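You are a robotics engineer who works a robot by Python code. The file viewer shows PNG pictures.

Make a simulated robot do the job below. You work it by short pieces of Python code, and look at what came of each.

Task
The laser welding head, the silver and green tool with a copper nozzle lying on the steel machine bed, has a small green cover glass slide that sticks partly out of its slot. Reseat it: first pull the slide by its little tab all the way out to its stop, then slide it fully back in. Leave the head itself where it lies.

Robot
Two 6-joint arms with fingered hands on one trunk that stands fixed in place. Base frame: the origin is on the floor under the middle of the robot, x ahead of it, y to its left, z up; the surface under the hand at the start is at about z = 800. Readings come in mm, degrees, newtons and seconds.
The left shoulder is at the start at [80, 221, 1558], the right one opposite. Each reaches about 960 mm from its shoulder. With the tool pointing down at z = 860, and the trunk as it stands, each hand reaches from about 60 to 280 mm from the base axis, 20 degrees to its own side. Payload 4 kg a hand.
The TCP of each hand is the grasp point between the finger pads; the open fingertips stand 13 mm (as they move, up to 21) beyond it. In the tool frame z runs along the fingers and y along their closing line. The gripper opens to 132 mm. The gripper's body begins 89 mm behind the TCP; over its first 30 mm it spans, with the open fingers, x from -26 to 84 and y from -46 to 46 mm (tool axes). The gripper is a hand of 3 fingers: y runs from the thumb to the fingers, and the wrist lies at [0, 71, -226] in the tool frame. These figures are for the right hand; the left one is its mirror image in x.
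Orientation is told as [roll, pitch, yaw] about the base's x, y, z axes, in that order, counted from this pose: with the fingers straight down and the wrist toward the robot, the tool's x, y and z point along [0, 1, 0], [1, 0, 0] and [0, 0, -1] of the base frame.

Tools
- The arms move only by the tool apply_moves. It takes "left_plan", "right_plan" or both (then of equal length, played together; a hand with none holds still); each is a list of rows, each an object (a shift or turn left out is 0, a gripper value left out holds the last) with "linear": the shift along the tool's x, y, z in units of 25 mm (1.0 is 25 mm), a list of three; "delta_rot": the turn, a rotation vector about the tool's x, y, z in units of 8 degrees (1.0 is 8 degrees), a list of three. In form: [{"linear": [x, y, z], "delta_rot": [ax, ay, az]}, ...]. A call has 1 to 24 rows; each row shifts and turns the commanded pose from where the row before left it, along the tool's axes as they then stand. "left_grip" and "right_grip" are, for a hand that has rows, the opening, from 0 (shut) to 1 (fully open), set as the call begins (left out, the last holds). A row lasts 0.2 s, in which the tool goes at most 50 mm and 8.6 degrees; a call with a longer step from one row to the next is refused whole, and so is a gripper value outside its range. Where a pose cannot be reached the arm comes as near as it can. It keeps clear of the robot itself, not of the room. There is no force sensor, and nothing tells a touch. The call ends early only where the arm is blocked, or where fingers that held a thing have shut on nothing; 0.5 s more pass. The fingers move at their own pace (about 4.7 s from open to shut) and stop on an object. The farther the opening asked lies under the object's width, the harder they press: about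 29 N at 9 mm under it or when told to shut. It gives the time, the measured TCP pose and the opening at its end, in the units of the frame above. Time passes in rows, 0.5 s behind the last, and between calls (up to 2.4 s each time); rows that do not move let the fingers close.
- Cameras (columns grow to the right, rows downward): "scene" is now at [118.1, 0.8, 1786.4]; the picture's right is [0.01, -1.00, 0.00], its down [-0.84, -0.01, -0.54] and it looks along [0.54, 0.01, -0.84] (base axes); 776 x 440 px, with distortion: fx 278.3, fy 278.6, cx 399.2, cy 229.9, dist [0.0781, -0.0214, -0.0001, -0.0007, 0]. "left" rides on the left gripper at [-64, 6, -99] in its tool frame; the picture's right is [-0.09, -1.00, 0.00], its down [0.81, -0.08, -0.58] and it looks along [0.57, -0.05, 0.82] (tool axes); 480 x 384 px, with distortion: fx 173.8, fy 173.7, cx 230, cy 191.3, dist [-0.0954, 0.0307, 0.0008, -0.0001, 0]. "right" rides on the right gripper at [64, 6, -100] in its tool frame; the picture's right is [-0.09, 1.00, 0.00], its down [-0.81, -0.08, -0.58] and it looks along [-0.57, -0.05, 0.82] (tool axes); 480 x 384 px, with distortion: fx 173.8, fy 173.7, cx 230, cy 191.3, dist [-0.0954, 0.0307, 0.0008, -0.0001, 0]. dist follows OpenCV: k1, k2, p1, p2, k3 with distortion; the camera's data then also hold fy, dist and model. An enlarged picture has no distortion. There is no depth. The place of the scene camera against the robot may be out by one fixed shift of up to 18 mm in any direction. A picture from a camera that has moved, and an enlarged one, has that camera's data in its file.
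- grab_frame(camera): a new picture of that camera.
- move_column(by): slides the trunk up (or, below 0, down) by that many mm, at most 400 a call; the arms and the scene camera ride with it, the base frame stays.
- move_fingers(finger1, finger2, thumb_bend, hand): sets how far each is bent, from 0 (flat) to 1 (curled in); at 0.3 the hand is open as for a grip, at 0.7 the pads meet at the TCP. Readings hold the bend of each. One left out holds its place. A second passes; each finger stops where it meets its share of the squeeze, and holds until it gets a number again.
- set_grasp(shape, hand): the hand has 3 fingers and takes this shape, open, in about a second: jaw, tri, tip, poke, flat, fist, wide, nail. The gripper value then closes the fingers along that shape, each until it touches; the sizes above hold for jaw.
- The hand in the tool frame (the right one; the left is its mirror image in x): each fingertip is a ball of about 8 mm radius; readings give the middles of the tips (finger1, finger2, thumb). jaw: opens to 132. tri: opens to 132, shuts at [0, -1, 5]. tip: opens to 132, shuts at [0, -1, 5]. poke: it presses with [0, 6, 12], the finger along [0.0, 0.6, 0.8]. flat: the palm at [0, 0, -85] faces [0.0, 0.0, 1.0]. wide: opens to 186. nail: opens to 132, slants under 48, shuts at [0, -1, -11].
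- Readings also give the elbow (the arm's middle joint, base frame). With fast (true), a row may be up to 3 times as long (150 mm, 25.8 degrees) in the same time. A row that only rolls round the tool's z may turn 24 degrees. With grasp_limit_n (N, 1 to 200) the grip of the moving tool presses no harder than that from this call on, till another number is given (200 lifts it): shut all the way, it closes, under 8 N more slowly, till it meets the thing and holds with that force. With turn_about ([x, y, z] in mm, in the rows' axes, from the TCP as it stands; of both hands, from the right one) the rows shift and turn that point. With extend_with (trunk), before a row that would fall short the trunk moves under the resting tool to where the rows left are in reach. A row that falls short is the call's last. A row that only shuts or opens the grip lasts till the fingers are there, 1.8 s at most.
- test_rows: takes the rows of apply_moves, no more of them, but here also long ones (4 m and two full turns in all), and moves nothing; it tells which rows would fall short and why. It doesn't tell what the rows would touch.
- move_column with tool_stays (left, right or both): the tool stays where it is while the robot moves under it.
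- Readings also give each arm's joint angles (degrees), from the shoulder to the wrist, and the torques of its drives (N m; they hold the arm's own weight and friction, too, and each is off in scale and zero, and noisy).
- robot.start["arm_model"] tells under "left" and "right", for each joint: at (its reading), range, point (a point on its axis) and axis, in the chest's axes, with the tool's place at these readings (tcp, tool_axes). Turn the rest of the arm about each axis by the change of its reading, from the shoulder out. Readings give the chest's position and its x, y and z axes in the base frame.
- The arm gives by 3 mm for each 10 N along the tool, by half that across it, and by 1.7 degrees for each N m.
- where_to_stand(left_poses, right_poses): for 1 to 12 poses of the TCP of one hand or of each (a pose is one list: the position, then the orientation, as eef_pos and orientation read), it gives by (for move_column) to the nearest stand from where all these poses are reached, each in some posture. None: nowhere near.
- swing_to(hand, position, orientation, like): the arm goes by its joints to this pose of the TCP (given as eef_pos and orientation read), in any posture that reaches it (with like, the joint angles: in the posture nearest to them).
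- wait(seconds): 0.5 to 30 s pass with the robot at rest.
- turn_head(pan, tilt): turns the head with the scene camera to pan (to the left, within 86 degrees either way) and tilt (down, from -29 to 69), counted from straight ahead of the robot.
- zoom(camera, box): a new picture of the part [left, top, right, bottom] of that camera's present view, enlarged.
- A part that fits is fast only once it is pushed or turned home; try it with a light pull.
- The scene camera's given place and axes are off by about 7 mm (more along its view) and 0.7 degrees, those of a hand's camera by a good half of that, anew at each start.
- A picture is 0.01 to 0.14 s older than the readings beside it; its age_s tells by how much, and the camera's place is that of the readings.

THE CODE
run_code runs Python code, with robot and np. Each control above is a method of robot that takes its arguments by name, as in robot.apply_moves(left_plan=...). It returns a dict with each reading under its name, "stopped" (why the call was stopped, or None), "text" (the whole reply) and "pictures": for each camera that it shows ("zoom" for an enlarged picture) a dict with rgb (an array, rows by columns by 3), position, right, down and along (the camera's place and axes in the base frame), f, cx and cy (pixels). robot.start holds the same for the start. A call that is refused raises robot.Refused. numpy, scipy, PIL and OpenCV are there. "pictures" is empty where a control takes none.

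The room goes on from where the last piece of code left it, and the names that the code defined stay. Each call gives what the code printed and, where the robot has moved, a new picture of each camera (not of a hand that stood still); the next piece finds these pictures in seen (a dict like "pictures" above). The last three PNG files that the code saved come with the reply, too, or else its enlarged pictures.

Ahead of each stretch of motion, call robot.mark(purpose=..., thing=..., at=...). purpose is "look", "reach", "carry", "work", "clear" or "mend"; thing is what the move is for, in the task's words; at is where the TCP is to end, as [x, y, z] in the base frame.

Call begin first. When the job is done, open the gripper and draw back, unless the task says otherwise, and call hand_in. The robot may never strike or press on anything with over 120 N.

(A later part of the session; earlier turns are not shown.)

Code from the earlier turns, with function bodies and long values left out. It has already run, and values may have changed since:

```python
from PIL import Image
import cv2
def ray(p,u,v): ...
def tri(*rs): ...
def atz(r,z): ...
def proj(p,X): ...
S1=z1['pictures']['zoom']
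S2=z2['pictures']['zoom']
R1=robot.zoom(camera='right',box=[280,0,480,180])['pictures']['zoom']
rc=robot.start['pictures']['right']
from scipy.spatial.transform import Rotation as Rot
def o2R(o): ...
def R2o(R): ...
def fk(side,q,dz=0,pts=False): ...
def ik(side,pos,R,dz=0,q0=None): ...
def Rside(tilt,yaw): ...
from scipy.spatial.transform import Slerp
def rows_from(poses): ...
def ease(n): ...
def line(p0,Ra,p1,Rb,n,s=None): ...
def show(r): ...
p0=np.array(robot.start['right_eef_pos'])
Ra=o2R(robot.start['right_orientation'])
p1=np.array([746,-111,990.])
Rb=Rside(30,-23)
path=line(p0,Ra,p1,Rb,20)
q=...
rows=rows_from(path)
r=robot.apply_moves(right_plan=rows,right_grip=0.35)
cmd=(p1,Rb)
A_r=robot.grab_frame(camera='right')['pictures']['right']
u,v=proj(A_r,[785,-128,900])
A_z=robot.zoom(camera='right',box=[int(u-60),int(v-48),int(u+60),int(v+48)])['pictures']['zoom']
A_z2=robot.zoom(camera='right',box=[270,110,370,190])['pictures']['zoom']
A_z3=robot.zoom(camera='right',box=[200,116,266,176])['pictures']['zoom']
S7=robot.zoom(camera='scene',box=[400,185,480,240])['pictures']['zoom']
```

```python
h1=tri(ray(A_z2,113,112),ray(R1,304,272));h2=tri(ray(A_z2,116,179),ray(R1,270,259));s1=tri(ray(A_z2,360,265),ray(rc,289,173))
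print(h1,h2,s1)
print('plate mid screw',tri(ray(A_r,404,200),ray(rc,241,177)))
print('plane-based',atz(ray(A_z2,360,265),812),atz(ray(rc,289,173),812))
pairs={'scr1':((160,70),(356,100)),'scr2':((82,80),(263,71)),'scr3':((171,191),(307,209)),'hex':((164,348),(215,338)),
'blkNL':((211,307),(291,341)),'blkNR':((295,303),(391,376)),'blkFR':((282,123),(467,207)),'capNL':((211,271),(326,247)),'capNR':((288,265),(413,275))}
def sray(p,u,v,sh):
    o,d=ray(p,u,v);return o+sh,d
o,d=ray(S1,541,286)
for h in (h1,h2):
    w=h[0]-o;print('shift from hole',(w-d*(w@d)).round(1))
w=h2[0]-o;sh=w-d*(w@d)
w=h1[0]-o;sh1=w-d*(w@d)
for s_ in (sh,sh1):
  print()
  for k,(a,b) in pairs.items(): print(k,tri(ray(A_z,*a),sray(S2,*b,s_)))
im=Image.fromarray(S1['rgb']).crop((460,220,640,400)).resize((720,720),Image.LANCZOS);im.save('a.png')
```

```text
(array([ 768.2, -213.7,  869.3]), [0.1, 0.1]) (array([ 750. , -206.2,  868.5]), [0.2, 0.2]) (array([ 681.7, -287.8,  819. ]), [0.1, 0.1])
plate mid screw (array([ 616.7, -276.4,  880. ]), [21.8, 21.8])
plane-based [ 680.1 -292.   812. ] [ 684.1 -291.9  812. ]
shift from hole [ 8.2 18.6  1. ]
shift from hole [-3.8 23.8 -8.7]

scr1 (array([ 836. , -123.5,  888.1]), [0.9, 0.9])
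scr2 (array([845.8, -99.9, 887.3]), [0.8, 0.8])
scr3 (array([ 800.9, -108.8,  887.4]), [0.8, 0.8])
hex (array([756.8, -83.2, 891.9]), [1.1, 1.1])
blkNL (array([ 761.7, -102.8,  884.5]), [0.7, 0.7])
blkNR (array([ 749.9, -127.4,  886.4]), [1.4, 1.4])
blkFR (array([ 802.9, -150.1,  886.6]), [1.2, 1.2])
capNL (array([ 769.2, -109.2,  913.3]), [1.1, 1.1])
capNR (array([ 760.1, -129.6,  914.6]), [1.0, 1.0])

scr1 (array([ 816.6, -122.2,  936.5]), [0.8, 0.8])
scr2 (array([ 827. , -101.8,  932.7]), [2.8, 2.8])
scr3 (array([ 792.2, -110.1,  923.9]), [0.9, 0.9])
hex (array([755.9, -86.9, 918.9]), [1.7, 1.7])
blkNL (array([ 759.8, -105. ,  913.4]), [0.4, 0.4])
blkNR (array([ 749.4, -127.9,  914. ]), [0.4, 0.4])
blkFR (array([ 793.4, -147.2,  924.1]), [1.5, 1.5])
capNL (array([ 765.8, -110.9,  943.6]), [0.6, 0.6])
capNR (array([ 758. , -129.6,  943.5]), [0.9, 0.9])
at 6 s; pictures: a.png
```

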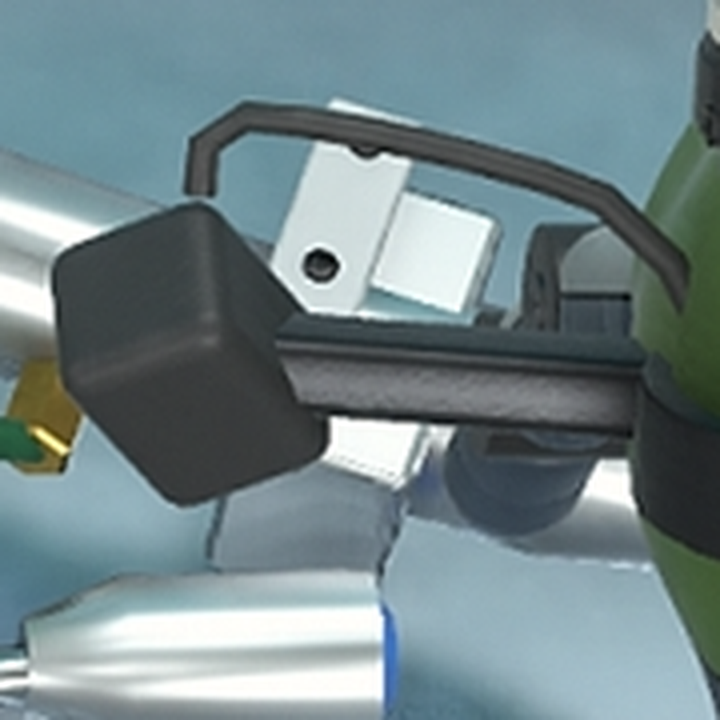

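```python
cc=atz(ray(A_z3,233.5,187.7),914);print('cap centre',cc,[atz(ray(A_z3,230.5,166),z) for z in (928,933,938)])
print([atz(ray(A_z3,*uv),914) for uv in [(161,85),(287,72),(305,292),(181,302)]])
def Rg(yaw,tilt,az=0):
    ax=np.array([np.sin(np.radians(az)),-np.cos(np.radians(az)),0])
    return Rot.from_rotvec(ax*np.radians(tilt)).as_matrix()@o2R([0,0,yaw])
qn=r['right_joint angles']
for dz in (-60,-90,-120):
  for tilt in (0,8,15):
    for yaw in (-113,-135,-158,-175):
        q,e=ik('right',np.array([783,-127.5,903]),Rg(yaw,tilt),dz,qn)
        q2,e2=ik('right',np.array([783,-127.5,975]),Rg(yaw,tilt),dz,qn)
        P=fk('right',q,dz,True)[2]
        print(dz,tilt,yaw,q,e,'elbow',P[3].round(),'wrist',P[5].round(),q2,e2)
```

```text
cap centre [ 781.9 -127.7  914. ] [array([ 782.8, -128.2,  928. ]), array([ 781.8, -127.9,  933. ]), array([ 780.8, -127.7,  938. ])]
[array([ 803.6, -124.6,  914. ]), array([ 795.1, -145.1,  914. ]), array([ 759.9, -130.6,  914. ]), array([ 768.6, -110.2,  914. ])]
-60 0 -113 [ -2.7  54.9   0.   12.1  45.3 -52.5  91.6] 41.4 elbow [ 408. -205. 1313.] wrist [ 708. -191. 1144.] [ -2.5  60.3   0.   12.1  42.2 -58.9  97.2] 14.1
-60 0 -135 [ -4.   54.3   0.   12.1  40.9 -39.1 112.8] 26.0 elbow [ 406. -198. 1309.] wrist [ 704. -177. 1138.] [ -3.8  55.2   0.   21.8  33.6 -49.9 123. ] 0.0
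-60 0 -158 [ -6.1  54.    0.   12.1  22.1 -27.5 147.9] 16.2 elbow [ 404. -186. 1308.] wrist [ 700. -155. 1135.] [ -6.   48.2   0.   35.4  14.3 -45.7 157.5] 0.0
-60 0 -175 [ -6.1  57.9   0.    3.2   8.7 -19.4 172. ] 26.2 elbow [ 416. -185. 1330.] wrist [ 696. -155. 1132.] [ -5.8  64.1   0.    2.    8.4 -27.1 172. ] 27.8
-60 8 -113 [ -2.7  53.6   0.   12.1  49.5 -48.   84.3] 21.6 elbow [ 404. -206. 1306.] wrist [ 700. -192. 1130.] [ -2.5  50.5   0.   30.   41.5 -60.3  98.1] 0.0
-60 8 -135 [ -4.1  52.8   0.   12.1  47.8 -33.7 103.6] 7.2 elbow [ 401. -198. 1301.] wrist [ 694. -177. 1122.] [ -4.   43.2   0.   43.3  32.2 -51.1 124.4] 0.0
-60 8 -158 [ -6.3  48.1   0.   20.9  23.6 -24.  145.5] 0.0 elbow [ 383. -187. 1275.] wrist [ 687. -154. 1117.] [ -6.3  39.7   0.   49.2  13.8 -43.  157.1] 0.0
-60 8 -175 [ -6.6  56.8   0.    2.    8.6 -10.6 172. ] 18.1 elbow [ 413. -182. 1324.] wrist [ 684. -151. 1114.] [ -5.5  39.8   0.   48.4   7.1 -40.1 172. ] 33.9
-60 15 -113 [ -2.7  52.3   0.   12.1  54.8 -44.   76.3] 6.0 elbow [ 400. -206. 1298.] wrist [ 691. -192. 1116.] [ -2.6  42.    0.   44.5  41.5 -59.5  97.5] 0.0
-60 15 -135 [ -4.2  43.2   0.   28.8  46.6 -34.1 104.5] 0.0 elbow [ 364. -200. 1250.] wrist [ 676. -177. 1108.] [ -4.2  37.    0.   52.5  33.4 -47.6 121.7] 0.0
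-60 15 -158 [ -6.6  38.7   0.   36.3  22.7 -23.  145.8] 0.0 elbow [ 342. -191. 1229.] wrist [ 661. -154. 1103.] [ -6.6  34.2   0.   56.6  14.2 -38.  155.6] 0.0
-60 15 -175 [ -7.   55.    0.    2.    8.4  -2.5 172. ] 21.3 elbow [ 407. -181. 1313.] wrist [ 671. -148. 1095.] [ -5.7  33.9   0.   56.3   6.8 -35.  172. ] 32.4
-90 0 -113 [ -2.6  57.1   0.   12.1  43.9 -55.1  94. ] 29.3 elbow [ 415. -206. 1296.] wrist [ 721. -192. 1139.] [ -2.4  62.6   0.   12.1  41.2 -61.6  99.4] 4.5
-90 0 -135 [ -3.9  56.6   0.   12.1  38.7 -41.9 115.6] 13.5 elbow [ 413. -198. 1293.] wrist [ 717. -178. 1133.] [ -3.8  51.1   0.   35.1  30.  -57.7 129. ] 0.0
-90 0 -158 [ -6.   56.3   0.   12.1  20.2 -30.7 150.1] 3.3 elbow [ 411. -186. 1291.] wrist [ 714. -154. 1130.] [ -6.   46.6   0.   43.5  13.  -52.  159.5] 0.0
-90 0 -175 [ -6.   60.8   0.    2.    8.6 -22.2 172. ] 22.5 elbow [ 424. -185. 1318.] wrist [ 709. -155. 1128.] [ -5.2  47.6   0.   41.    7.2 -48.9 172. ] 37.4
-90 8 -113 [ -2.6  55.9   0.   12.1  47.7 -50.6  87.1] 8.7 elbow [ 412. -206. 1289.] wrist [ 714. -192. 1125.] [ -2.5  48.1   0.   39.8  39.1 -66.  103.5] 0.0
-90 8 -135 [ -4.   47.4   0.   28.2  38.2 -42.1 115.7] 0.0 elbow [ 381. -200. 1242.] wrist [ 702. -178. 1120.] [ -4.   42.2   0.   50.1  30.  -56.1 128.1] 0.0
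-90 8 -158 [ -6.3  42.3   0.   37.4  16.9 -34.1 153.1] 0.0 elbow [ 359. -190. 1216.] wrist [ 687. -154. 1117.] [ -6.3  39.2   0.   55.3  12.6 -48.3 158.8] 0.0
-90 8 -175 [ -6.4  59.2   0.    2.    8.4 -14.1 172. ] 25.1 elbow [ 420. -183. 1308.] wrist [ 699. -152. 1110.] [ -5.4  39.    0.   54.8   6.8 -45.7 172. ] 36.5
-90 15 -113 [ -2.6  46.    0.   29.9  46.6 -51.8  88.5] 0.0 elbow [ 376. -207. 1234.] wrist [ 698. -193. 1114.] [ -2.6  41.1   0.   51.2  39.5 -63.9 101.8] 0.0
-90 15 -135 [ -4.2  39.2   0.   41.5  38.8 -40.5 114.3] 0.0 elbow [ 346. -201. 1201.] wrist [ 676. -177. 1108.] [ -4.2  36.5   0.   58.3  31.  -52.2 125.5] 0.0
-90 15 -158 [ -6.6  35.9   0.   46.6  17.5 -30.  151.5] 0.0 elbow [ 329. -192. 1186.] wrist [ 661. -154. 1104.] [ -6.6  33.9   0.   62.1  12.7 -43.1 157.4] 0.0
-90 15 -175 [ -6.   36.    0.   45.6   7.2 -26.5 172. ] 28.5 elbow [ 330. -195. 1186.] wrist [ 661. -160. 1099.] [ -5.6  33.5   0.   62.    6.5 -40.3 172. ] 34.7
-120 0 -113 [ -2.5  59.4   0.   12.1  42.7 -57.8  96.3] 18.3 elbow [ 422. -206. 1279.] wrist [ 734. -192. 1135.] [ -2.4  58.5   0.   25.6  38.4 -69.3 106.2] 0.0
-120 0 -135 [ -3.8  58.9   0.   12.1  36.8 -44.8 118.2] 2.1 elbow [ 420. -198. 1276.] wrist [ 730. -178. 1129.] [ -3.8  49.8   0.   42.5  28.3 -63.1 132.5] 0.0
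-120 0 -158 [ -6.   49.5   0.   31.   15.2 -42.6 156.3] 0.0 elbow [ 388. -189. 1223.] wrist [ 717. -154. 1129.] [ -6.   46.1   0.   49.5  12.2 -57.3 161. ] 0.0
-120 0 -175 [ -5.9  63.2   0.    2.    8.5 -25.7 172. ] 25.4 elbow [ 430. -185. 1302.] wrist [ 723. -155. 1124.] [ -5.2  46.5   0.   48.1   6.9 -54.7 172. ] 40.3
-120 8 -113 [ -2.5  52.7   0.   23.5  43.2 -57.2  94.8] 0.0 elbow [ 401. -207. 1240.] wrist [ 724. -193. 1122.] [ -2.5  47.2   0.   46.5  37.6 -70.5 107.3] 0.0
-120 8 -135 [ -4.   43.9   0.   40.   33.4 -48.9 122.5] 0.0 elbow [ 367. -201. 1194.] wrist [ 702. -178. 1120.] [ -4.   42.1   0.   55.4  28.4 -60.6 131.1] 0.0
-120 8 -158 [ -6.3  40.2   0.   46.4  14.5 -40.7 156.2] 0.0 elbow [ 350. -191. 1176.] wrist [ 687. -154. 1117.] [ -6.3  39.2   0.   60.1  11.7 -53.2 160.1] 0.0
-120 8 -175 [ -5.5  40.4   0.   45.2   7.3 -37.6 172. ] 32.7 elbow [ 351. -195. 1177.] wrist [ 687. -163. 1113.] [ -5.3  38.9   0.   59.9   6.5 -50.7 172. ] 38.9
-120 15 -113 [ -2.6  42.7   0.   41.2  42.6 -57.6  95.4] 0.0 elbow [ 362. -208. 1188.] wrist [ 698. -193. 1114.] [ -2.6  40.9   0.   56.5  38.  -67.9 105.3] 0.0
-120 15 -135 [ -4.2  37.4   0.   49.8  34.7 -45.7 120. ] 0.0 elbow [ 337. -202. 1163.] wrist [ 676. -177. 1108.] [ -4.2  36.6   0.   63.2  29.2 -56.4 128.5] 0.0
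-120 15 -158 [ -6.6  34.6   0.   54.1  14.9 -35.9 154.6] 0.0 elbow [ 323. -193. 1150.] wrist [ 662. -154. 1105.] [ -6.6  34.2   0.   66.8  11.7 -47.8 158.9] 0.0
-120 15 -175 [ -5.8  34.3   0.   53.6   6.9 -32.7 172. ] 31.3 elbow [ 322. -196. 1149.] wrist [ 660. -162. 1099.] [ -5.5  33.7   0.   66.8   6.2 -45.2 172. ] 36.8
at 6 s; pictures: none, as the robot has not moved
```

```python
for yaw,tilt,az in ((-155,10,15),(-155,8,15),(-150,12,15)):
  for dz in (-58,):
    Rt=Rg(yaw,tilt,az)
    ps=[cmd]+[(np.array([782,-128,z-dz]),Rt) for z in (980,930,910,903,897)]
    print(yaw,tilt,R2o(Rt),robot.test_rows(right_plan=rows_from(ps))['text'])
    for z in (980,910,900): print(ik('right',np.array([782,-128,z]),Rt,dz,qn))
L1=robot.zoom(camera='scene',box=[225,240,365,345])['pictures']['zoom']
```

```text
-155 10 [   1.8    9.8 -154.8] every row is in reach
right fingertips at the last pose, as now bent (base frame): [[759.0, -152.0, 947.0], [749.0, -130.0, 946.0], [810.0, -115.0, 958.0]]
(array([ -5.1,  38.1,   0. ,  51.9,  20.5, -43.5, 150.6]), 0.0)
(array([ -5.1,  43.7,   0. ,  29.6,  30.5, -28.3, 138.3]), 0.0)
(array([ -5.1,  46.4,   0. ,  22.6,  35.2, -24.7, 133. ]), 0.0)
-155 8 [   1.4    7.9 -154.9] every row is in reach
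right fingertips at the last pose, as now bent (base frame): [[759.0, -152.0, 948.0], [749.0, -130.0, 947.0], [810.0, -115.0, 957.0]]
(array([ -5.2,  39.8,   0. ,  49.6,  19.5, -44.7, 151.4]), 0.0)
(array([ -5.2,  46.8,   0. ,  24.4,  30. , -28. , 138.5]), 0.0)
(array([ -5.2,  51.9,   0. ,  12.1,  38.7, -22.1, 128.9]), 1.1)
-150 12 [   3.1   11.6 -149.7] every row is in reach
right fingertips at the last pose, as now bent (base frame): [[762.0, -154.0, 946.0], [750.0, -133.0, 945.0], [809.0, -112.0, 959.0]]
(array([ -4.4,  37.1,   0. ,  53.1,  26.1, -43.9, 142. ]), 0.0)
(array([ -4.4,  42.3,   0. ,  31.7,  37.5, -30. , 127.8]), 0.0)
(array([ -4.4,  44.4,   0. ,  25.7,  42. , -27.1, 122.7]), 0.0)
at 6 s; pictures: scene, 041_zoom.png
```

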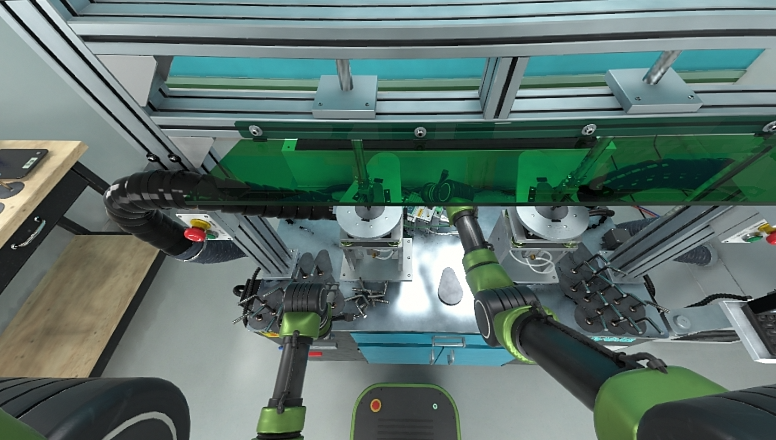

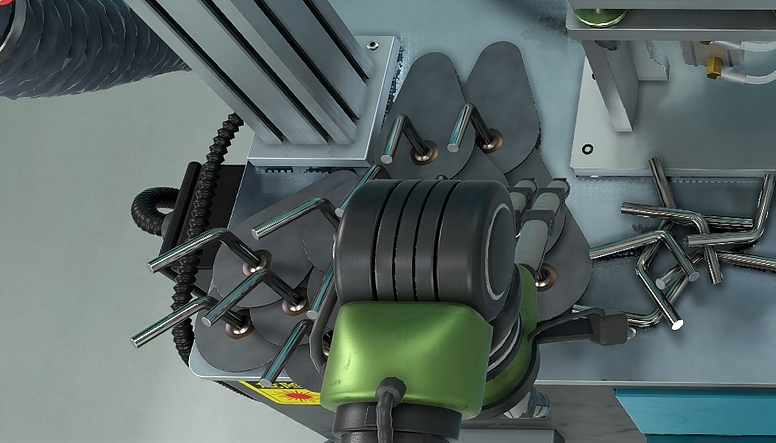

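```python
Rt=Rg(-155,9.5,25)
robot.mark(purpose='reach',thing='tab of the cover glass slide',at=[779,-129,962])
r=robot.move_column(by=-58,tool_stays='both');show(r);print(r['left_orientation'])
if r['stopped'] is None:
    pc=np.array(r['right_eef_pos']);Rc=o2R(r['right_orientation'])
    pt=np.array([779,-129.3,962.])
    rows=rows_from(line(pc,Rc,pt,Rt,9))
    t=robot.test_rows(right_plan=rows)['text'];print(t)
    if t.startswith('every'):
        r=robot.apply_moves(right_plan=rows,right_grip=0.28);show(r);cmd=(pt,Rt)
        B_r=robot.grab_frame(camera='right')['pictures']['right']
        u,v=proj(B_r,[782,-128,915]);print(u,v)
        B_z=robot.zoom(camera='right',box=[int(u-55),int(v-44),int(u+55),int(v+44)])['pictures']['zoom']
        B_s=robot.grab_frame(camera='scene')['pictures']['scene']
        u,v=proj(B_s,np.array([782,-128,915])-sh)
        B_sz=robot.zoom(camera='scene',box=[int(u-30),int(v-17),int(u+30),int(v+17)])['pictures']['zoom']
```

```text
{'stopped': None, 'time': 7.1, 'left_eef_pos': [368.8, 220.9, 944.5], 'right_eef_pos': [747.3, -111.0, 990.4], 'right_orientation': [30.2, 0.1, -113.1], 'right_finger_gap': 46.0, 'right_shape': 'tip', 'right_bend': [0.56, 0.56, 0.56], 'right_fingertips': [[12.0, 30.4, 3.6], [-12.5, 30.5, 5.1], [0.0, -32.7, 3.6]], 'right_joint angles': [-9.5, 25.4, 0.0, 72.3, 24.3, -54.7, 104.9], 'right_joint torques': [-0.1, 15.62, 0.52, 7.49, 0.53, 0.26, -0.1], 'right_elbow': [273.6, -186.2, 1178.9], 'chest position': [2.4, -0.1, 1501.9]}
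[-0.1, -28.7, 0.0]
every row is in reach
right fingertips at the last pose, as now bent (base frame): [[754.0, -153.0, 953.0], [744.0, -131.0, 953.0], [806.0, -116.0, 964.0]]
{'stopped': None, 'time': 9.6, 'left_eef_pos': [368.8, 221.2, 944.3], 'right_eef_pos': [777.1, -129.3, 962.1], 'right_orientation': [0.1, 9.2, -155.1], 'right_finger_gap': 37.3, 'right_shape': 'tip', 'right_bend': [0.59, 0.59, 0.59], 'right_fingertips': [[11.7, 26.6, 5.0], [-12.9, 25.9, 5.6], [0.0, -27.5, 4.1]], 'right_joint angles': [-4.5, 37.9, 0.0, 49.3, 23.2, -42.1, 148.6], 'right_joint torques': [-0.69, 18.67, 0.47, 7.4, 0.45, 0.25, 0.01], 'right_elbow': [340.5, -203.1, 1231.7], "right joints allow a turn about the tool's z of": [10.0, -50.0], 'chest position': [2.8, -0.2, 1501.9]}
232.34337541280053 156.0168462251881
at 10 s; pictures: scene, right, 047_zoom.png, 049_zoom.png
```

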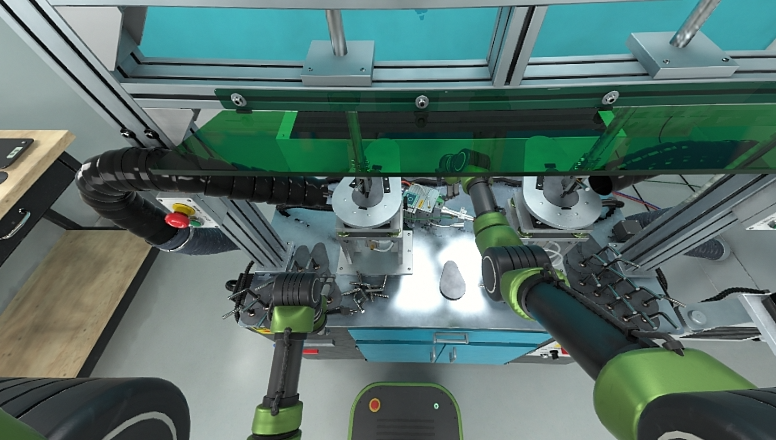

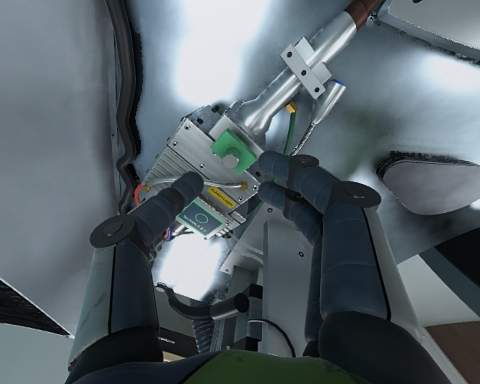

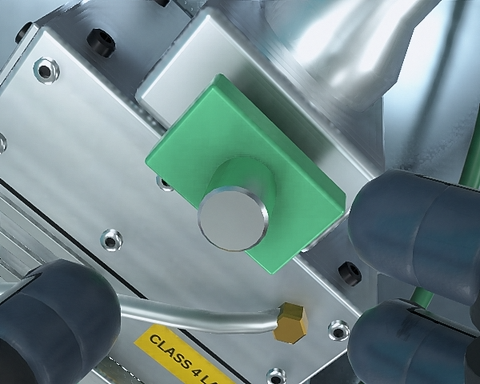

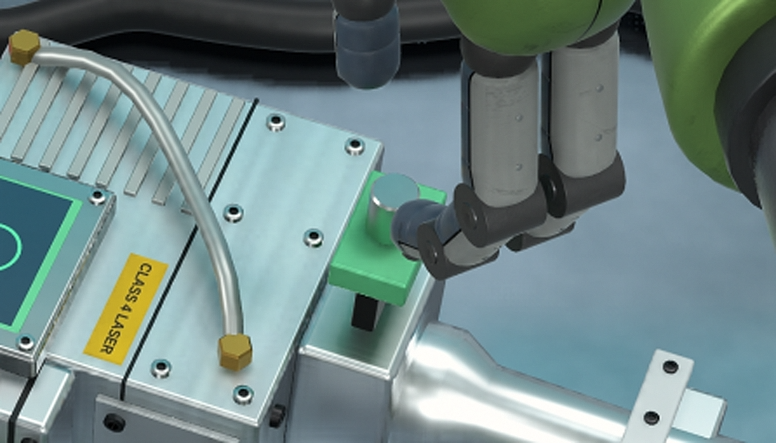

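```python
print('knob top',tri(ray(A_z3,230.5,166),ray(B_z,232,221)))
for n,a,b in (('FL',(161,85),(146,161)),('FR',(287,72),(213,85)),('NR',(305,290),(345,210)),('NL',(181,300),(272,274))):
    print(n,tri(ray(A_z3,*a),ray(B_z,*b)))
P={}
for n,a,b,c in (('scr1',(160,70),(45,71),(355,145)),('scr3',(171,191),(111,241),(314,237)),('hex',(164,348),(290,330),(235,346)),('blkFR',(281,125),(209,10),None)):
    X=tri(ray(A_z,*a),ray(B_z,*b));print(n,X);P[n]=X[0]
    if c:
        o,d=ray(B_sz,*c);w=X[0]-o;print('   shift',(w-d*(w@d)).round(1));sh2=w-d*(w@d)
print('knob 3',tri(ray(A_z3,230.5,166),ray(B_z,232,221),sray(B_sz,395,191,sh2)))
pc=np.array(r['right_eef_pos']);Rc=o2R(r['right_orientation'])
def overlay(p,r,name,shift=np.zeros(3),extra=()):
    im=cv2.resize(p['rgb'].copy(),None,fx=2,fy=2,interpolation=cv2.INTER_CUBIC)
    pc=np.array(r['right_eef_pos']);Rc=o2R(r['right_orientation'])
    for t in r['right_fingertips']:
        X=pc+Rc@np.array(t)-shift;u,v=proj(p,X);rad=8*p['f']/((X-p['position'])@p['along'])
        cv2.circle(im,(int(2*u),int(2*v)),int(2*rad),(255,0,0),1)
    for X in extra:
        u,v=proj(p,np.array(X)-shift);cv2.drawMarker(im,(int(2*u),int(2*v)),(255,0,255),cv2.MARKER_CROSS,10,1)
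    Image.fromarray(im).save(name)
overlay(B_z,r,'a.png');overlay(B_sz,r,'b.png',sh2)
```

```text
knob top (array([ 782.4, -128.4,  927.8]), [0.4, 0.4])
FL (array([ 804.3, -124.9,  910.2]), [0.4, 0.4])
FR (array([ 795.7, -145.8,  909.9]), [0.4, 0.4])
NR (array([ 760.2, -131.2,  909.1]), [0.4, 0.4])
NL (array([ 768.9, -110.4,  910.5]), [0.4, 0.4])
scr1 (array([ 837. , -124.4,  884. ]), [0.2, 0.2])
   shift [-6.3 21.7 -9.3]
scr3 (array([ 799.2, -109.9,  918.7]), [6.0, 6.0])
   shift [ 9.  18.3  4.5]
hex (array([756. , -84.2, 890.4]), [0.5, 0.5])
   shift [-6.5 21.2 -7.7]
blkFR (array([ 803.8, -151.5,  881. ]), [0.0, 0.0])
knob 3 (array([ 782.6, -128.1,  928. ]), [0.2, 0.7, 0.6])
at 10 s; pictures: a.png, b.png
```

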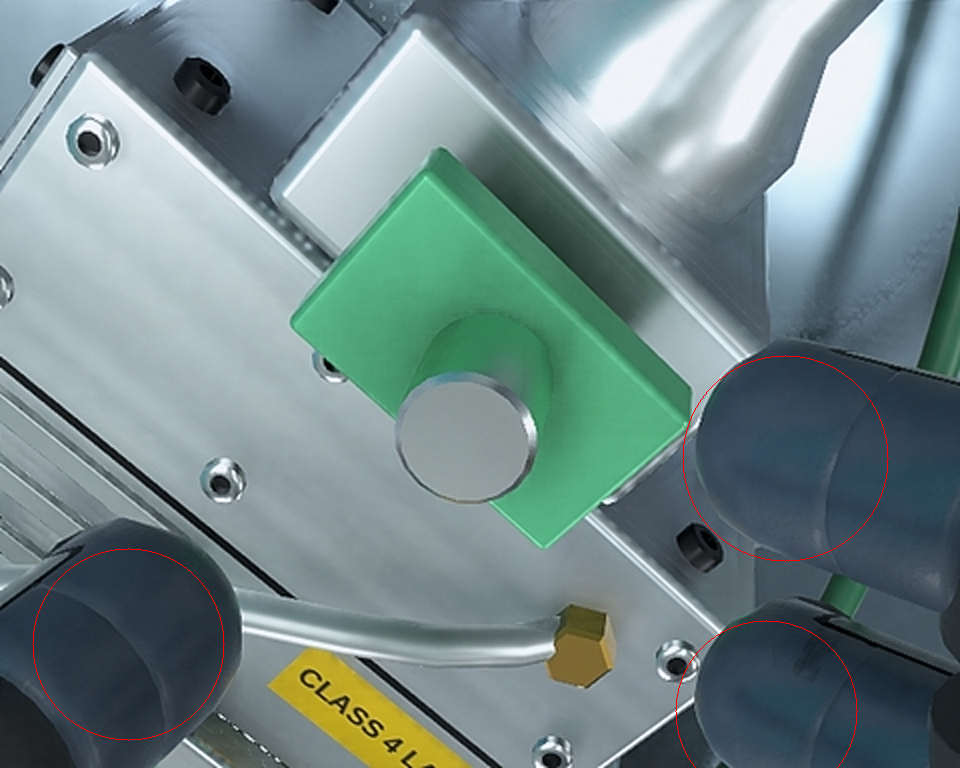

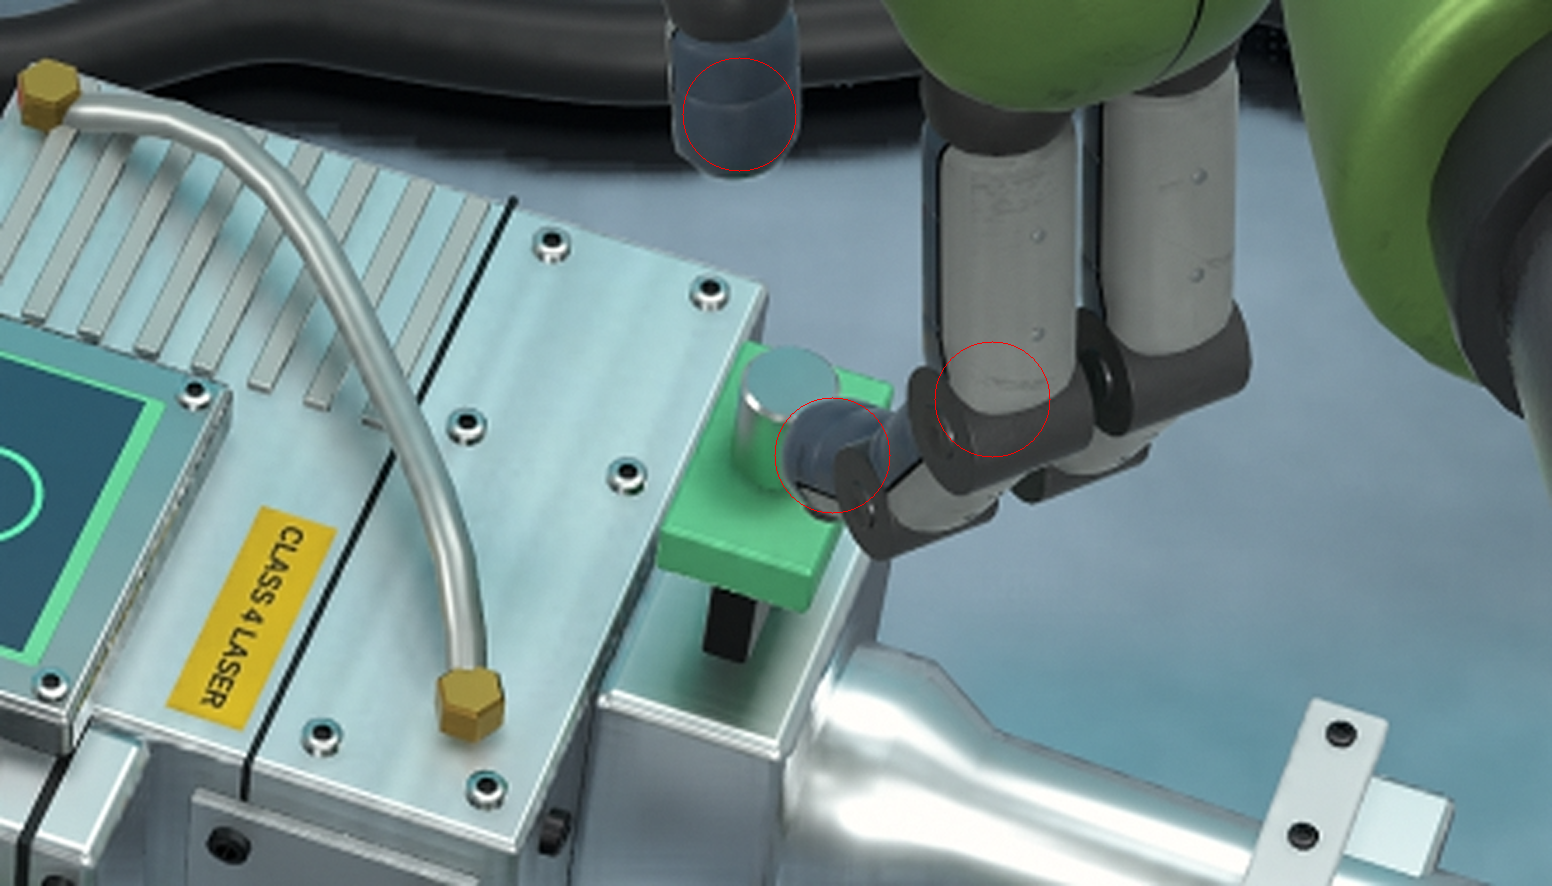

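```python
def cray(p,u,v):
    o,d=ray(p,u,v);return o-1.2*p['right']+1.3*p['down'],d
print(tri(cray(A_z3,230.5,166),cray(B_z,232,221)))
K=np.array([782.6,-127.4,921.7])
pg=K-Rt@np.array([-0.3,2.5,4.8]);print(pg)
def cur(): return np.array(r['right_eef_pos']),o2R(r['right_orientation'])
def look():
    a=robot.zoom(camera='right',box=[160,105,300,217])['pictures']['zoom']
    u,v=proj(B_s,np.array([782,-128,915])-sh)
    b=robot.zoom(camera='scene',box=[int(u-30),int(v-17),int(u+30),int(v+17)])['pictures']['zoom']
    return a,b
robot.mark(purpose='reach',thing='tab of the cover glass slide',at=pg.round(1).tolist())
rows=rows_from(line(*cur(),pg,Rt,7))
r=robot.apply_moves(right_plan=rows,right_grip=0.2);show(r)
C_z,C_s=look()
```

```text
(array([ 782.5, -126.6,  927.4]), [0.2, 0.2])
[ 784.243 -126.965  926.847]
{'stopped': None, 'time': 11.6, 'left_eef_pos': [368.7, 221.2, 944.2], 'right_eef_pos': [784.6, -128.1, 927.8], 'right_orientation': [0.1, 9.1, -155.0], 'right_finger_gap': 25.5, 'right_shape': 'tip', 'right_bend': [0.62, 0.62, 0.62], 'right_fingertips': [[11.9, 21.3, 6.7], [-12.1, 20.7, 4.9], [0.2, -21.6, 4.0]], 'right_joint angles': [-4.6, 43.0, 0.0, 34.2, 28.7, -33.1, 141.7], 'right_joint torques': [-0.16, 18.57, 0.72, 6.31, 0.37, 0.23, 0.0], 'right_elbow': [361.7, -199.6, 1252.0], "right joints allow a turn about the tool's z of": [10.0, -20.0], 'chest position': [2.5, -0.2, 1501.9]}
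at 12 s; pictures: scene, right, 052_zoom.png, 053_zoom.png
```

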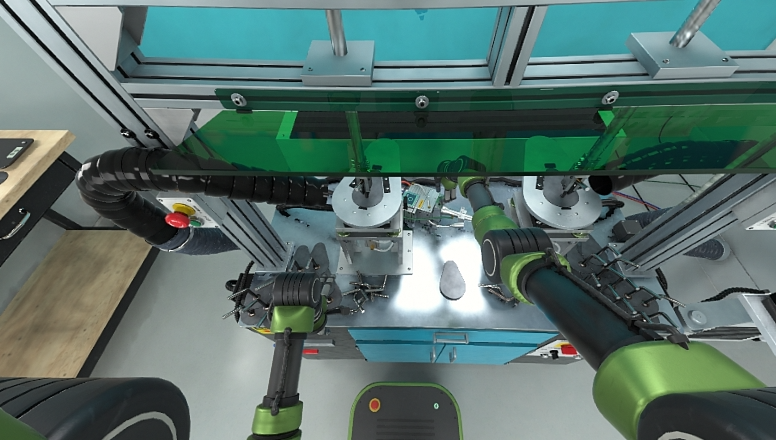

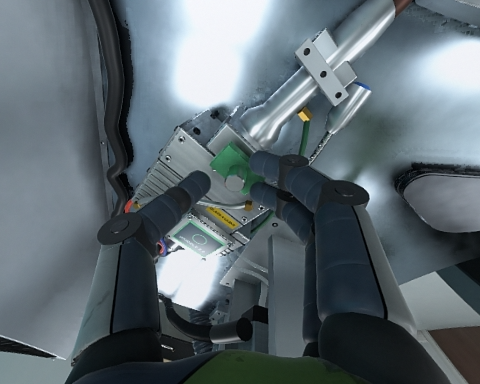

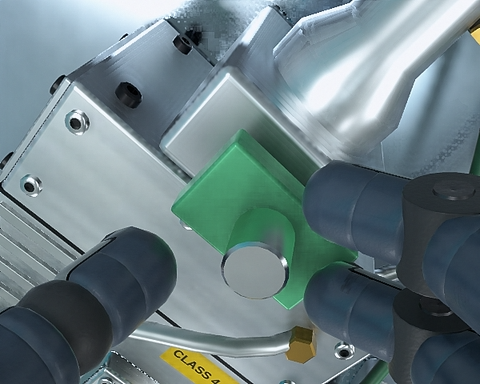

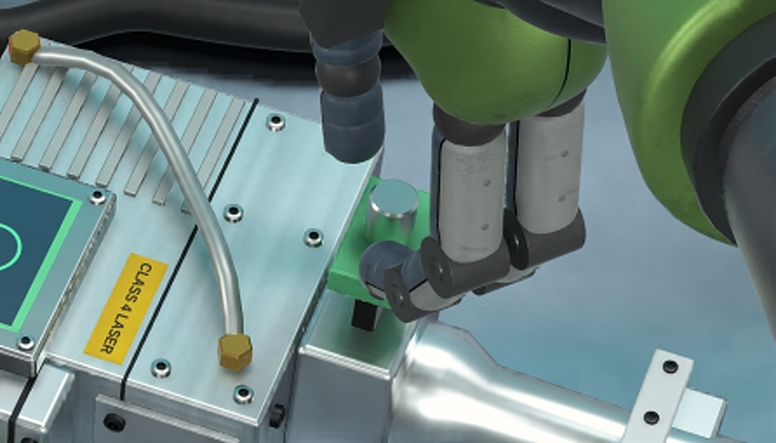

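```python
def zline(rr,xy=(782.6,-128.1)):
    o,d=rr;t=((np.array(xy)-o[:2])@d[:2])/(d[:2]@d[:2]);return (o+t*d).round(1)
print('before',zline(sray(B_sz,395,191,sh2)),zline(ray(B_z,232,221)))
print('now',zline(sray(C_s,393,198,sh2)),zline(ray(C_z,255,272)))
kt=tri(cray(C_z,255,272),sray(C_s,393,198,sh2));print(kt)
pc,Rc=cur();print('in tool',Rc.T@(kt[0]-pc))
for t in r['right_fingertips']: print(pc+Rc@np.array(t))
print('static check', tri(ray(A_z,160,70),ray(C_z,77,122)),tri(ray(A_z,164,348),ray(C_z,300,349)),tri(ray(A_z,281,125),ray(C_z,228,70)))
overlay(C_z,r,'a.png');overlay(C_s,r,'b.png',sh2)
```

```text
before [ 782.7 -127.6  928.3] [ 782.  -128.1  927. ]
now [ 782.7 -127.5  925.2] [ 782.8 -128.1  921.7]
(array([ 783.6, -127.7,  924.1]), [0.0, 0.0])
in tool [-0.791  1.313  3.535]
[ 771.53  -147.338  917.836]
[ 761.671 -125.451  919.667]
[ 804.591 -119.007  927.267]
static check (array([ 839. , -124.5,  879.9]), [0.1, 0.1]) (array([756.4, -83.4, 886.1]), [0.2, 0.2]) (array([ 805. , -151.9,  877.6]), [0.3, 0.3])
at 12 s; pictures: a.png, b.png
```

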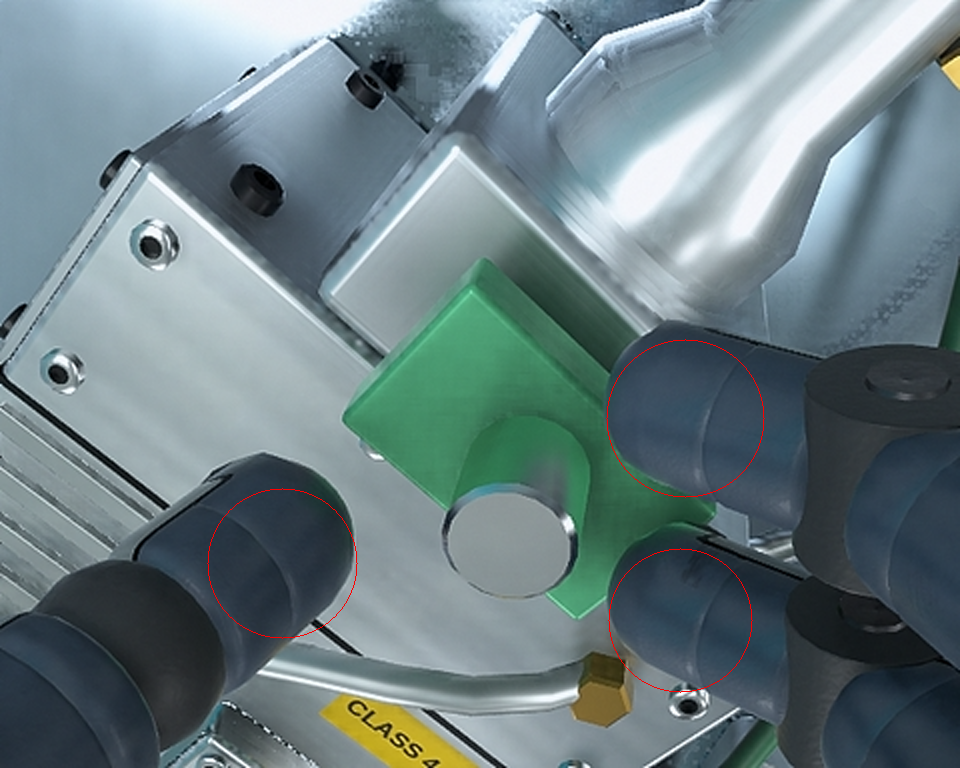

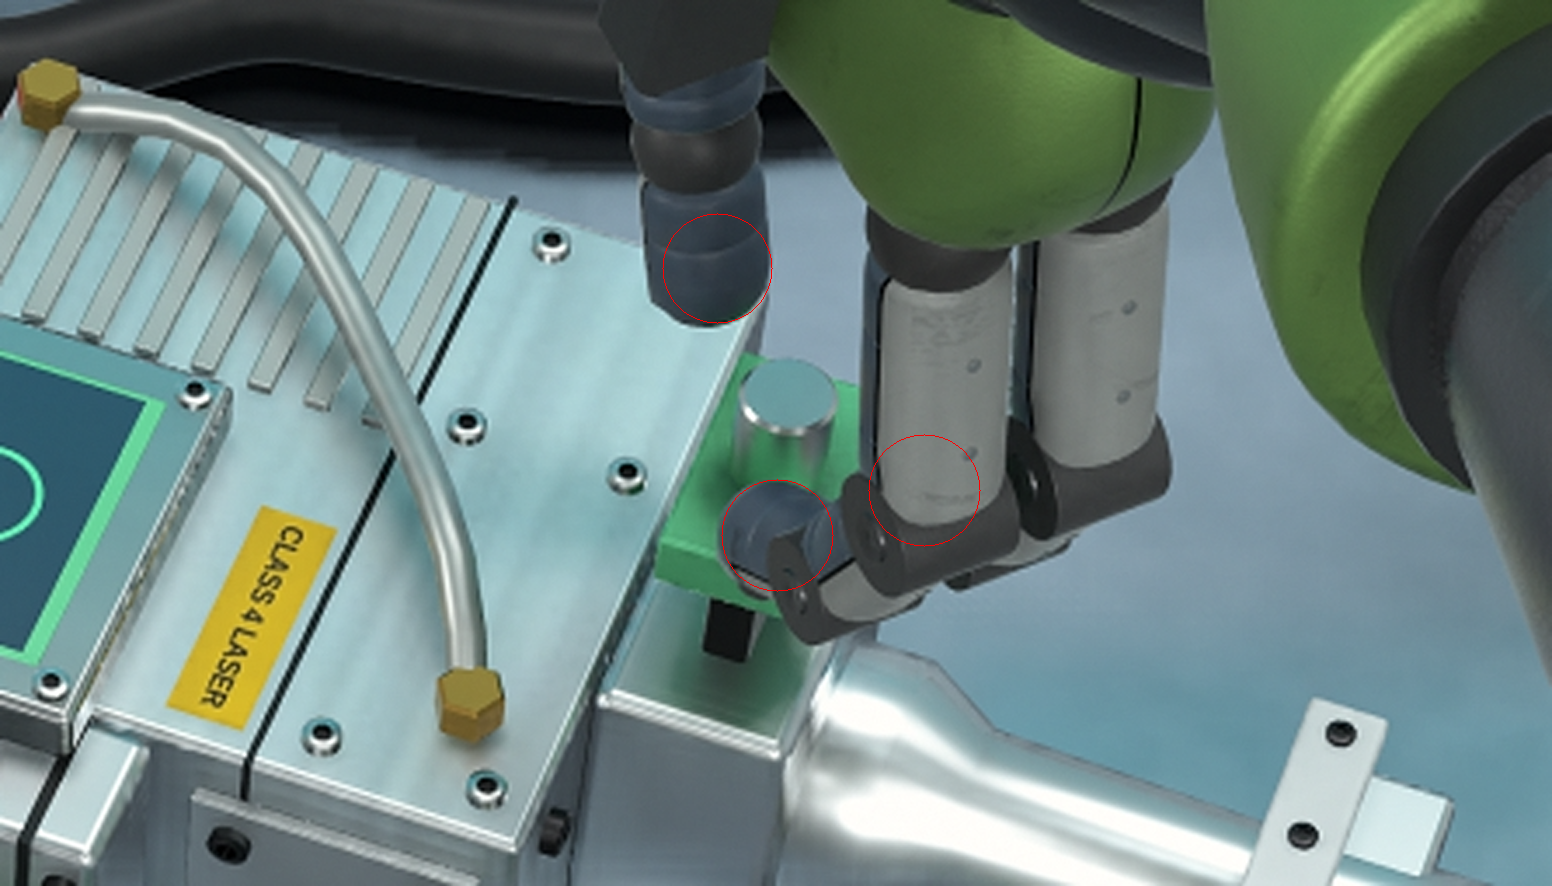

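```python
C_z2=robot.zoom(camera='right',box=[215,145,290,210])['pictures']['zoom']
C_z3=robot.zoom(camera='right',box=[175,150,250,210])['pictures']['zoom']
u,v=proj(B_s,np.array([782,-128,922])-sh2)
C_s2=robot.zoom(camera='scene',box=[int(u-16),int(v-10),int(u+18),int(v+11)])['pictures']['zoom']
overlay(C_z2,r,'a.png');overlay(C_z3,r,'b.png');overlay(C_s2,r,'c.png',sh2)
```

```text
at 12 s; pictures: a.png, b.png, c.png
```

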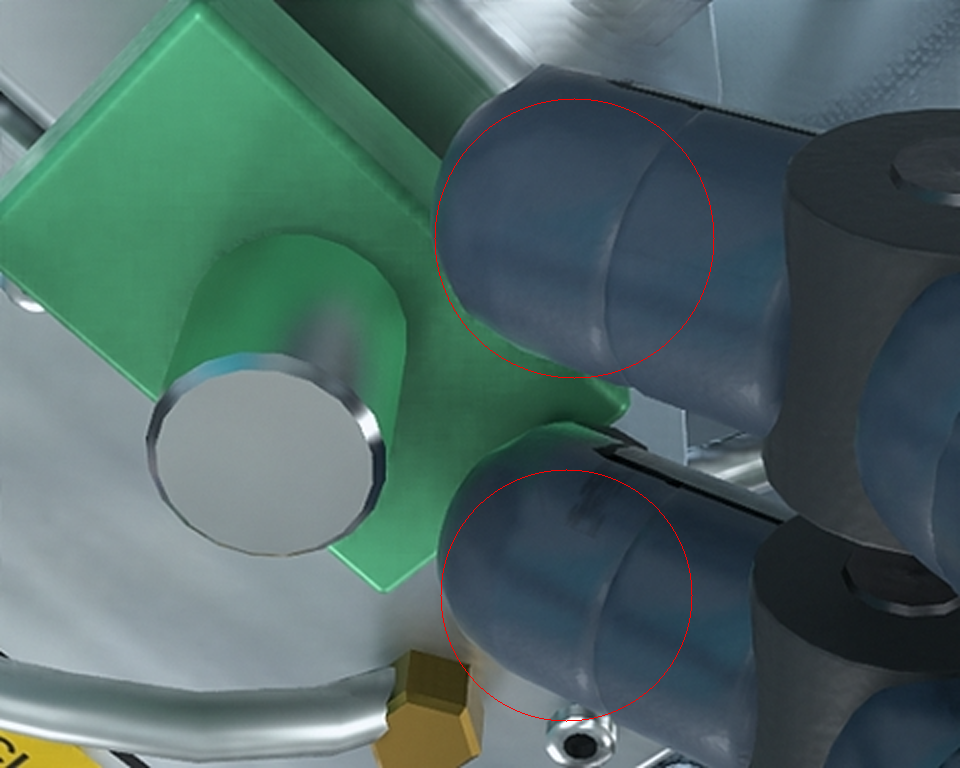

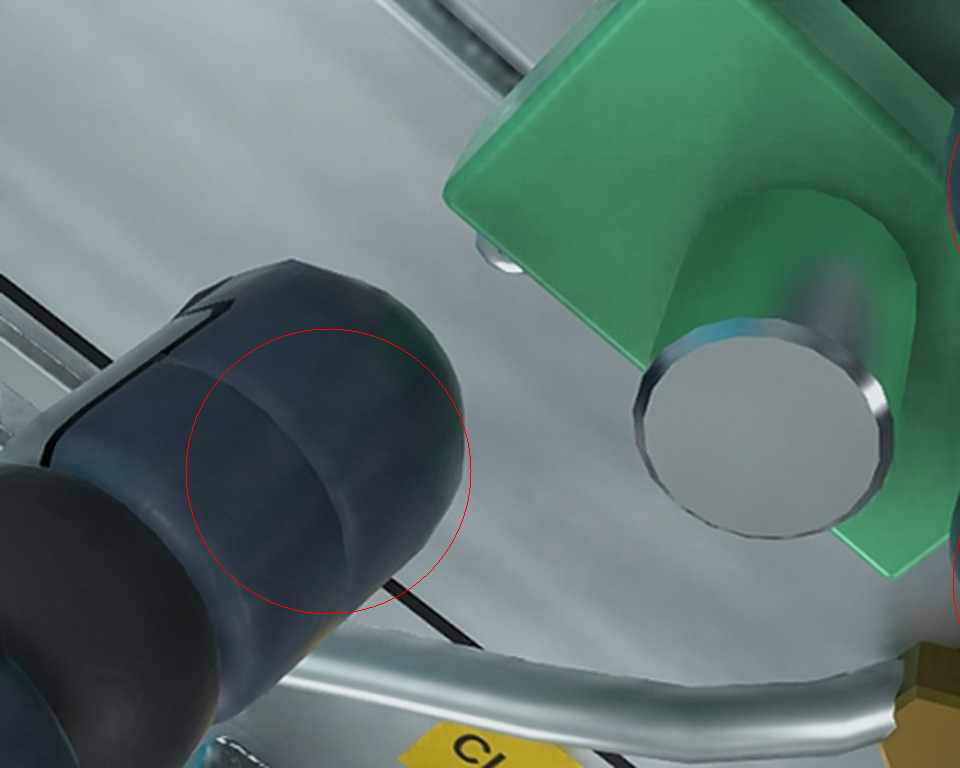

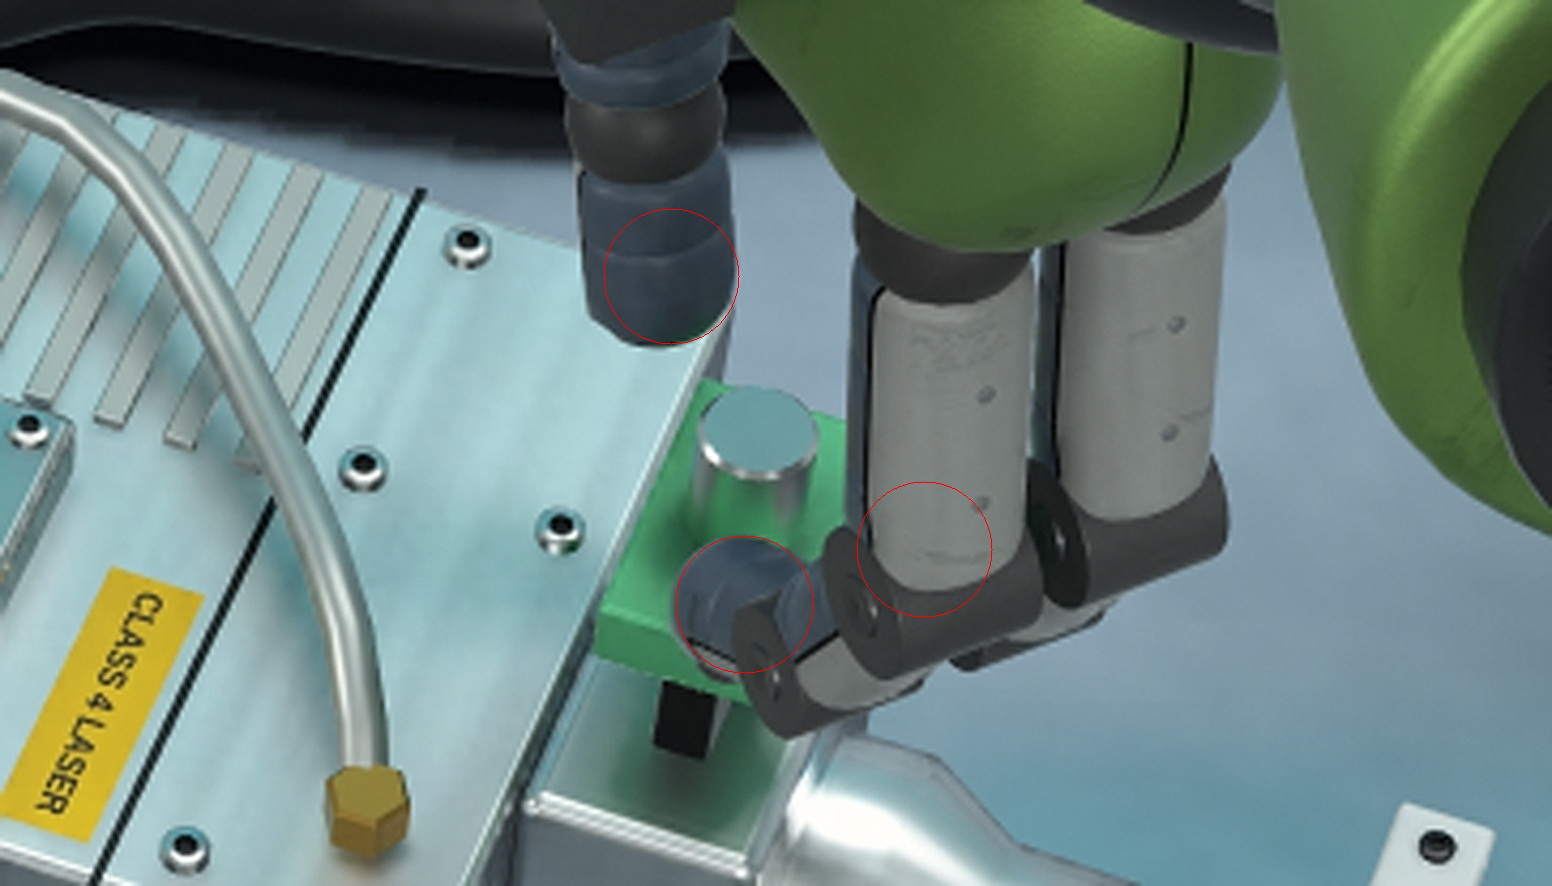

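```python
qn=r['right_joint angles']
print('model vs reading',fk('right',qn,-55.5)[0],r['right_eef_pos'])
for dz in (-55.5,-80,-95,-110):
  for tilt in (0,2,4):
    print(dz,tilt,[(z,)+(lambda a:(a[0][3],a[1]))(ik('right',np.array([784,-127.5,z]),Rg(-155,tilt,25),dz,qn)) for z in (923,904,900)])
lc2=robot.grab_frame(camera='left')['pictures']['left']
L2=robot.zoom(camera='left',box=[110,110,290,254])['pictures']['zoom']
L3=robot.zoom(camera='scene',box=[250,235,370,320])['pictures']['zoom']
pl=np.array(r['left_eef_pos']);Rl=o2R(r['left_orientation'])
im=cv2.resize(L2['rgb'].copy(),None,fx=2,fy=2,interpolation=cv2.INTER_CUBIC);im2=L3['rgb'].copy()
for t in r['left_fingertips']:
    X=pl+Rl@np.array(t);print(X)
    for z in (X[2],930,900,870,840,810):
        u,v=proj(L2,[X[0],X[1],z]);cv2.circle(im,(int(2*u),int(2*v)),4,(255,0,0),-1)
        u,v=proj(L3,np.array([X[0],X[1],z])-sh2);cv2.circle(im2,(int(u),int(v)),2,(255,0,0),-1)
Image.fromarray(im).save('a.png');Image.fromarray(im2).save('b.png')
```

```text
model vs reading [ 783.168 -127.793  929.55 ] [784.6, -128.1, 927.8]
-55.5 0 [(923, np.float64(12.1), 11.0), (904, np.float64(12.1), 19.3), (900, np.float64(12.1), 21.1)]
-55.5 2 [(923, np.float64(12.1), 6.5), (904, np.float64(12.1), 15.0), (900, np.float64(12.1), 16.8)]
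-55.5 4 [(923, np.float64(12.1), 2.2), (904, np.float64(12.1), 10.8), (900, np.float64(12.1), 12.7)]
-80 0 [(923, np.float64(12.1), 0.9), (904, np.float64(12.1), 8.7), (900, np.float64(12.1), 10.4)]
-80 2 [(923, np.float64(24.6), 0.0), (904, np.float64(12.1), 4.1), (900, np.float64(12.1), 5.9)]
-80 4 [(923, np.float64(30.6), 0.0), (904, np.float64(15.2), 0.0), (900, np.float64(12.1), 1.5)]
-95 0 [(923, np.float64(26.4), 0.0), (904, np.float64(12.1), 2.5), (900, np.float64(12.1), 4.1)]
-95 2 [(923, np.float64(32.3), 0.0), (904, np.float64(21.5), 0.0), (900, np.float64(16.6), 0.0)]
-95 4 [(923, np.float64(36.5), 0.0), (904, np.float64(28.7), 0.0), (900, np.float64(26.4), 0.0)]
-110 0 [(923, np.float64(33.1), 0.0), (904, np.float64(24.0), 0.0), (900, np.float64(20.8), 0.0)]
-110 2 [(923, np.float64(37.5), 0.0), (904, np.float64(30.6), 0.0), (900, np.float64(28.7), 0.0)]
-110 4 [(923, np.float64(41.1), 0.0), (904, np.float64(35.1), 0.0), (900, np.float64(33.6), 0.0)]
[436.509 209.192 976.104]
[436.125 233.491 974.933]
[304.676 221.492 904.131]
at 12 s; pictures: a.png, b.png
```

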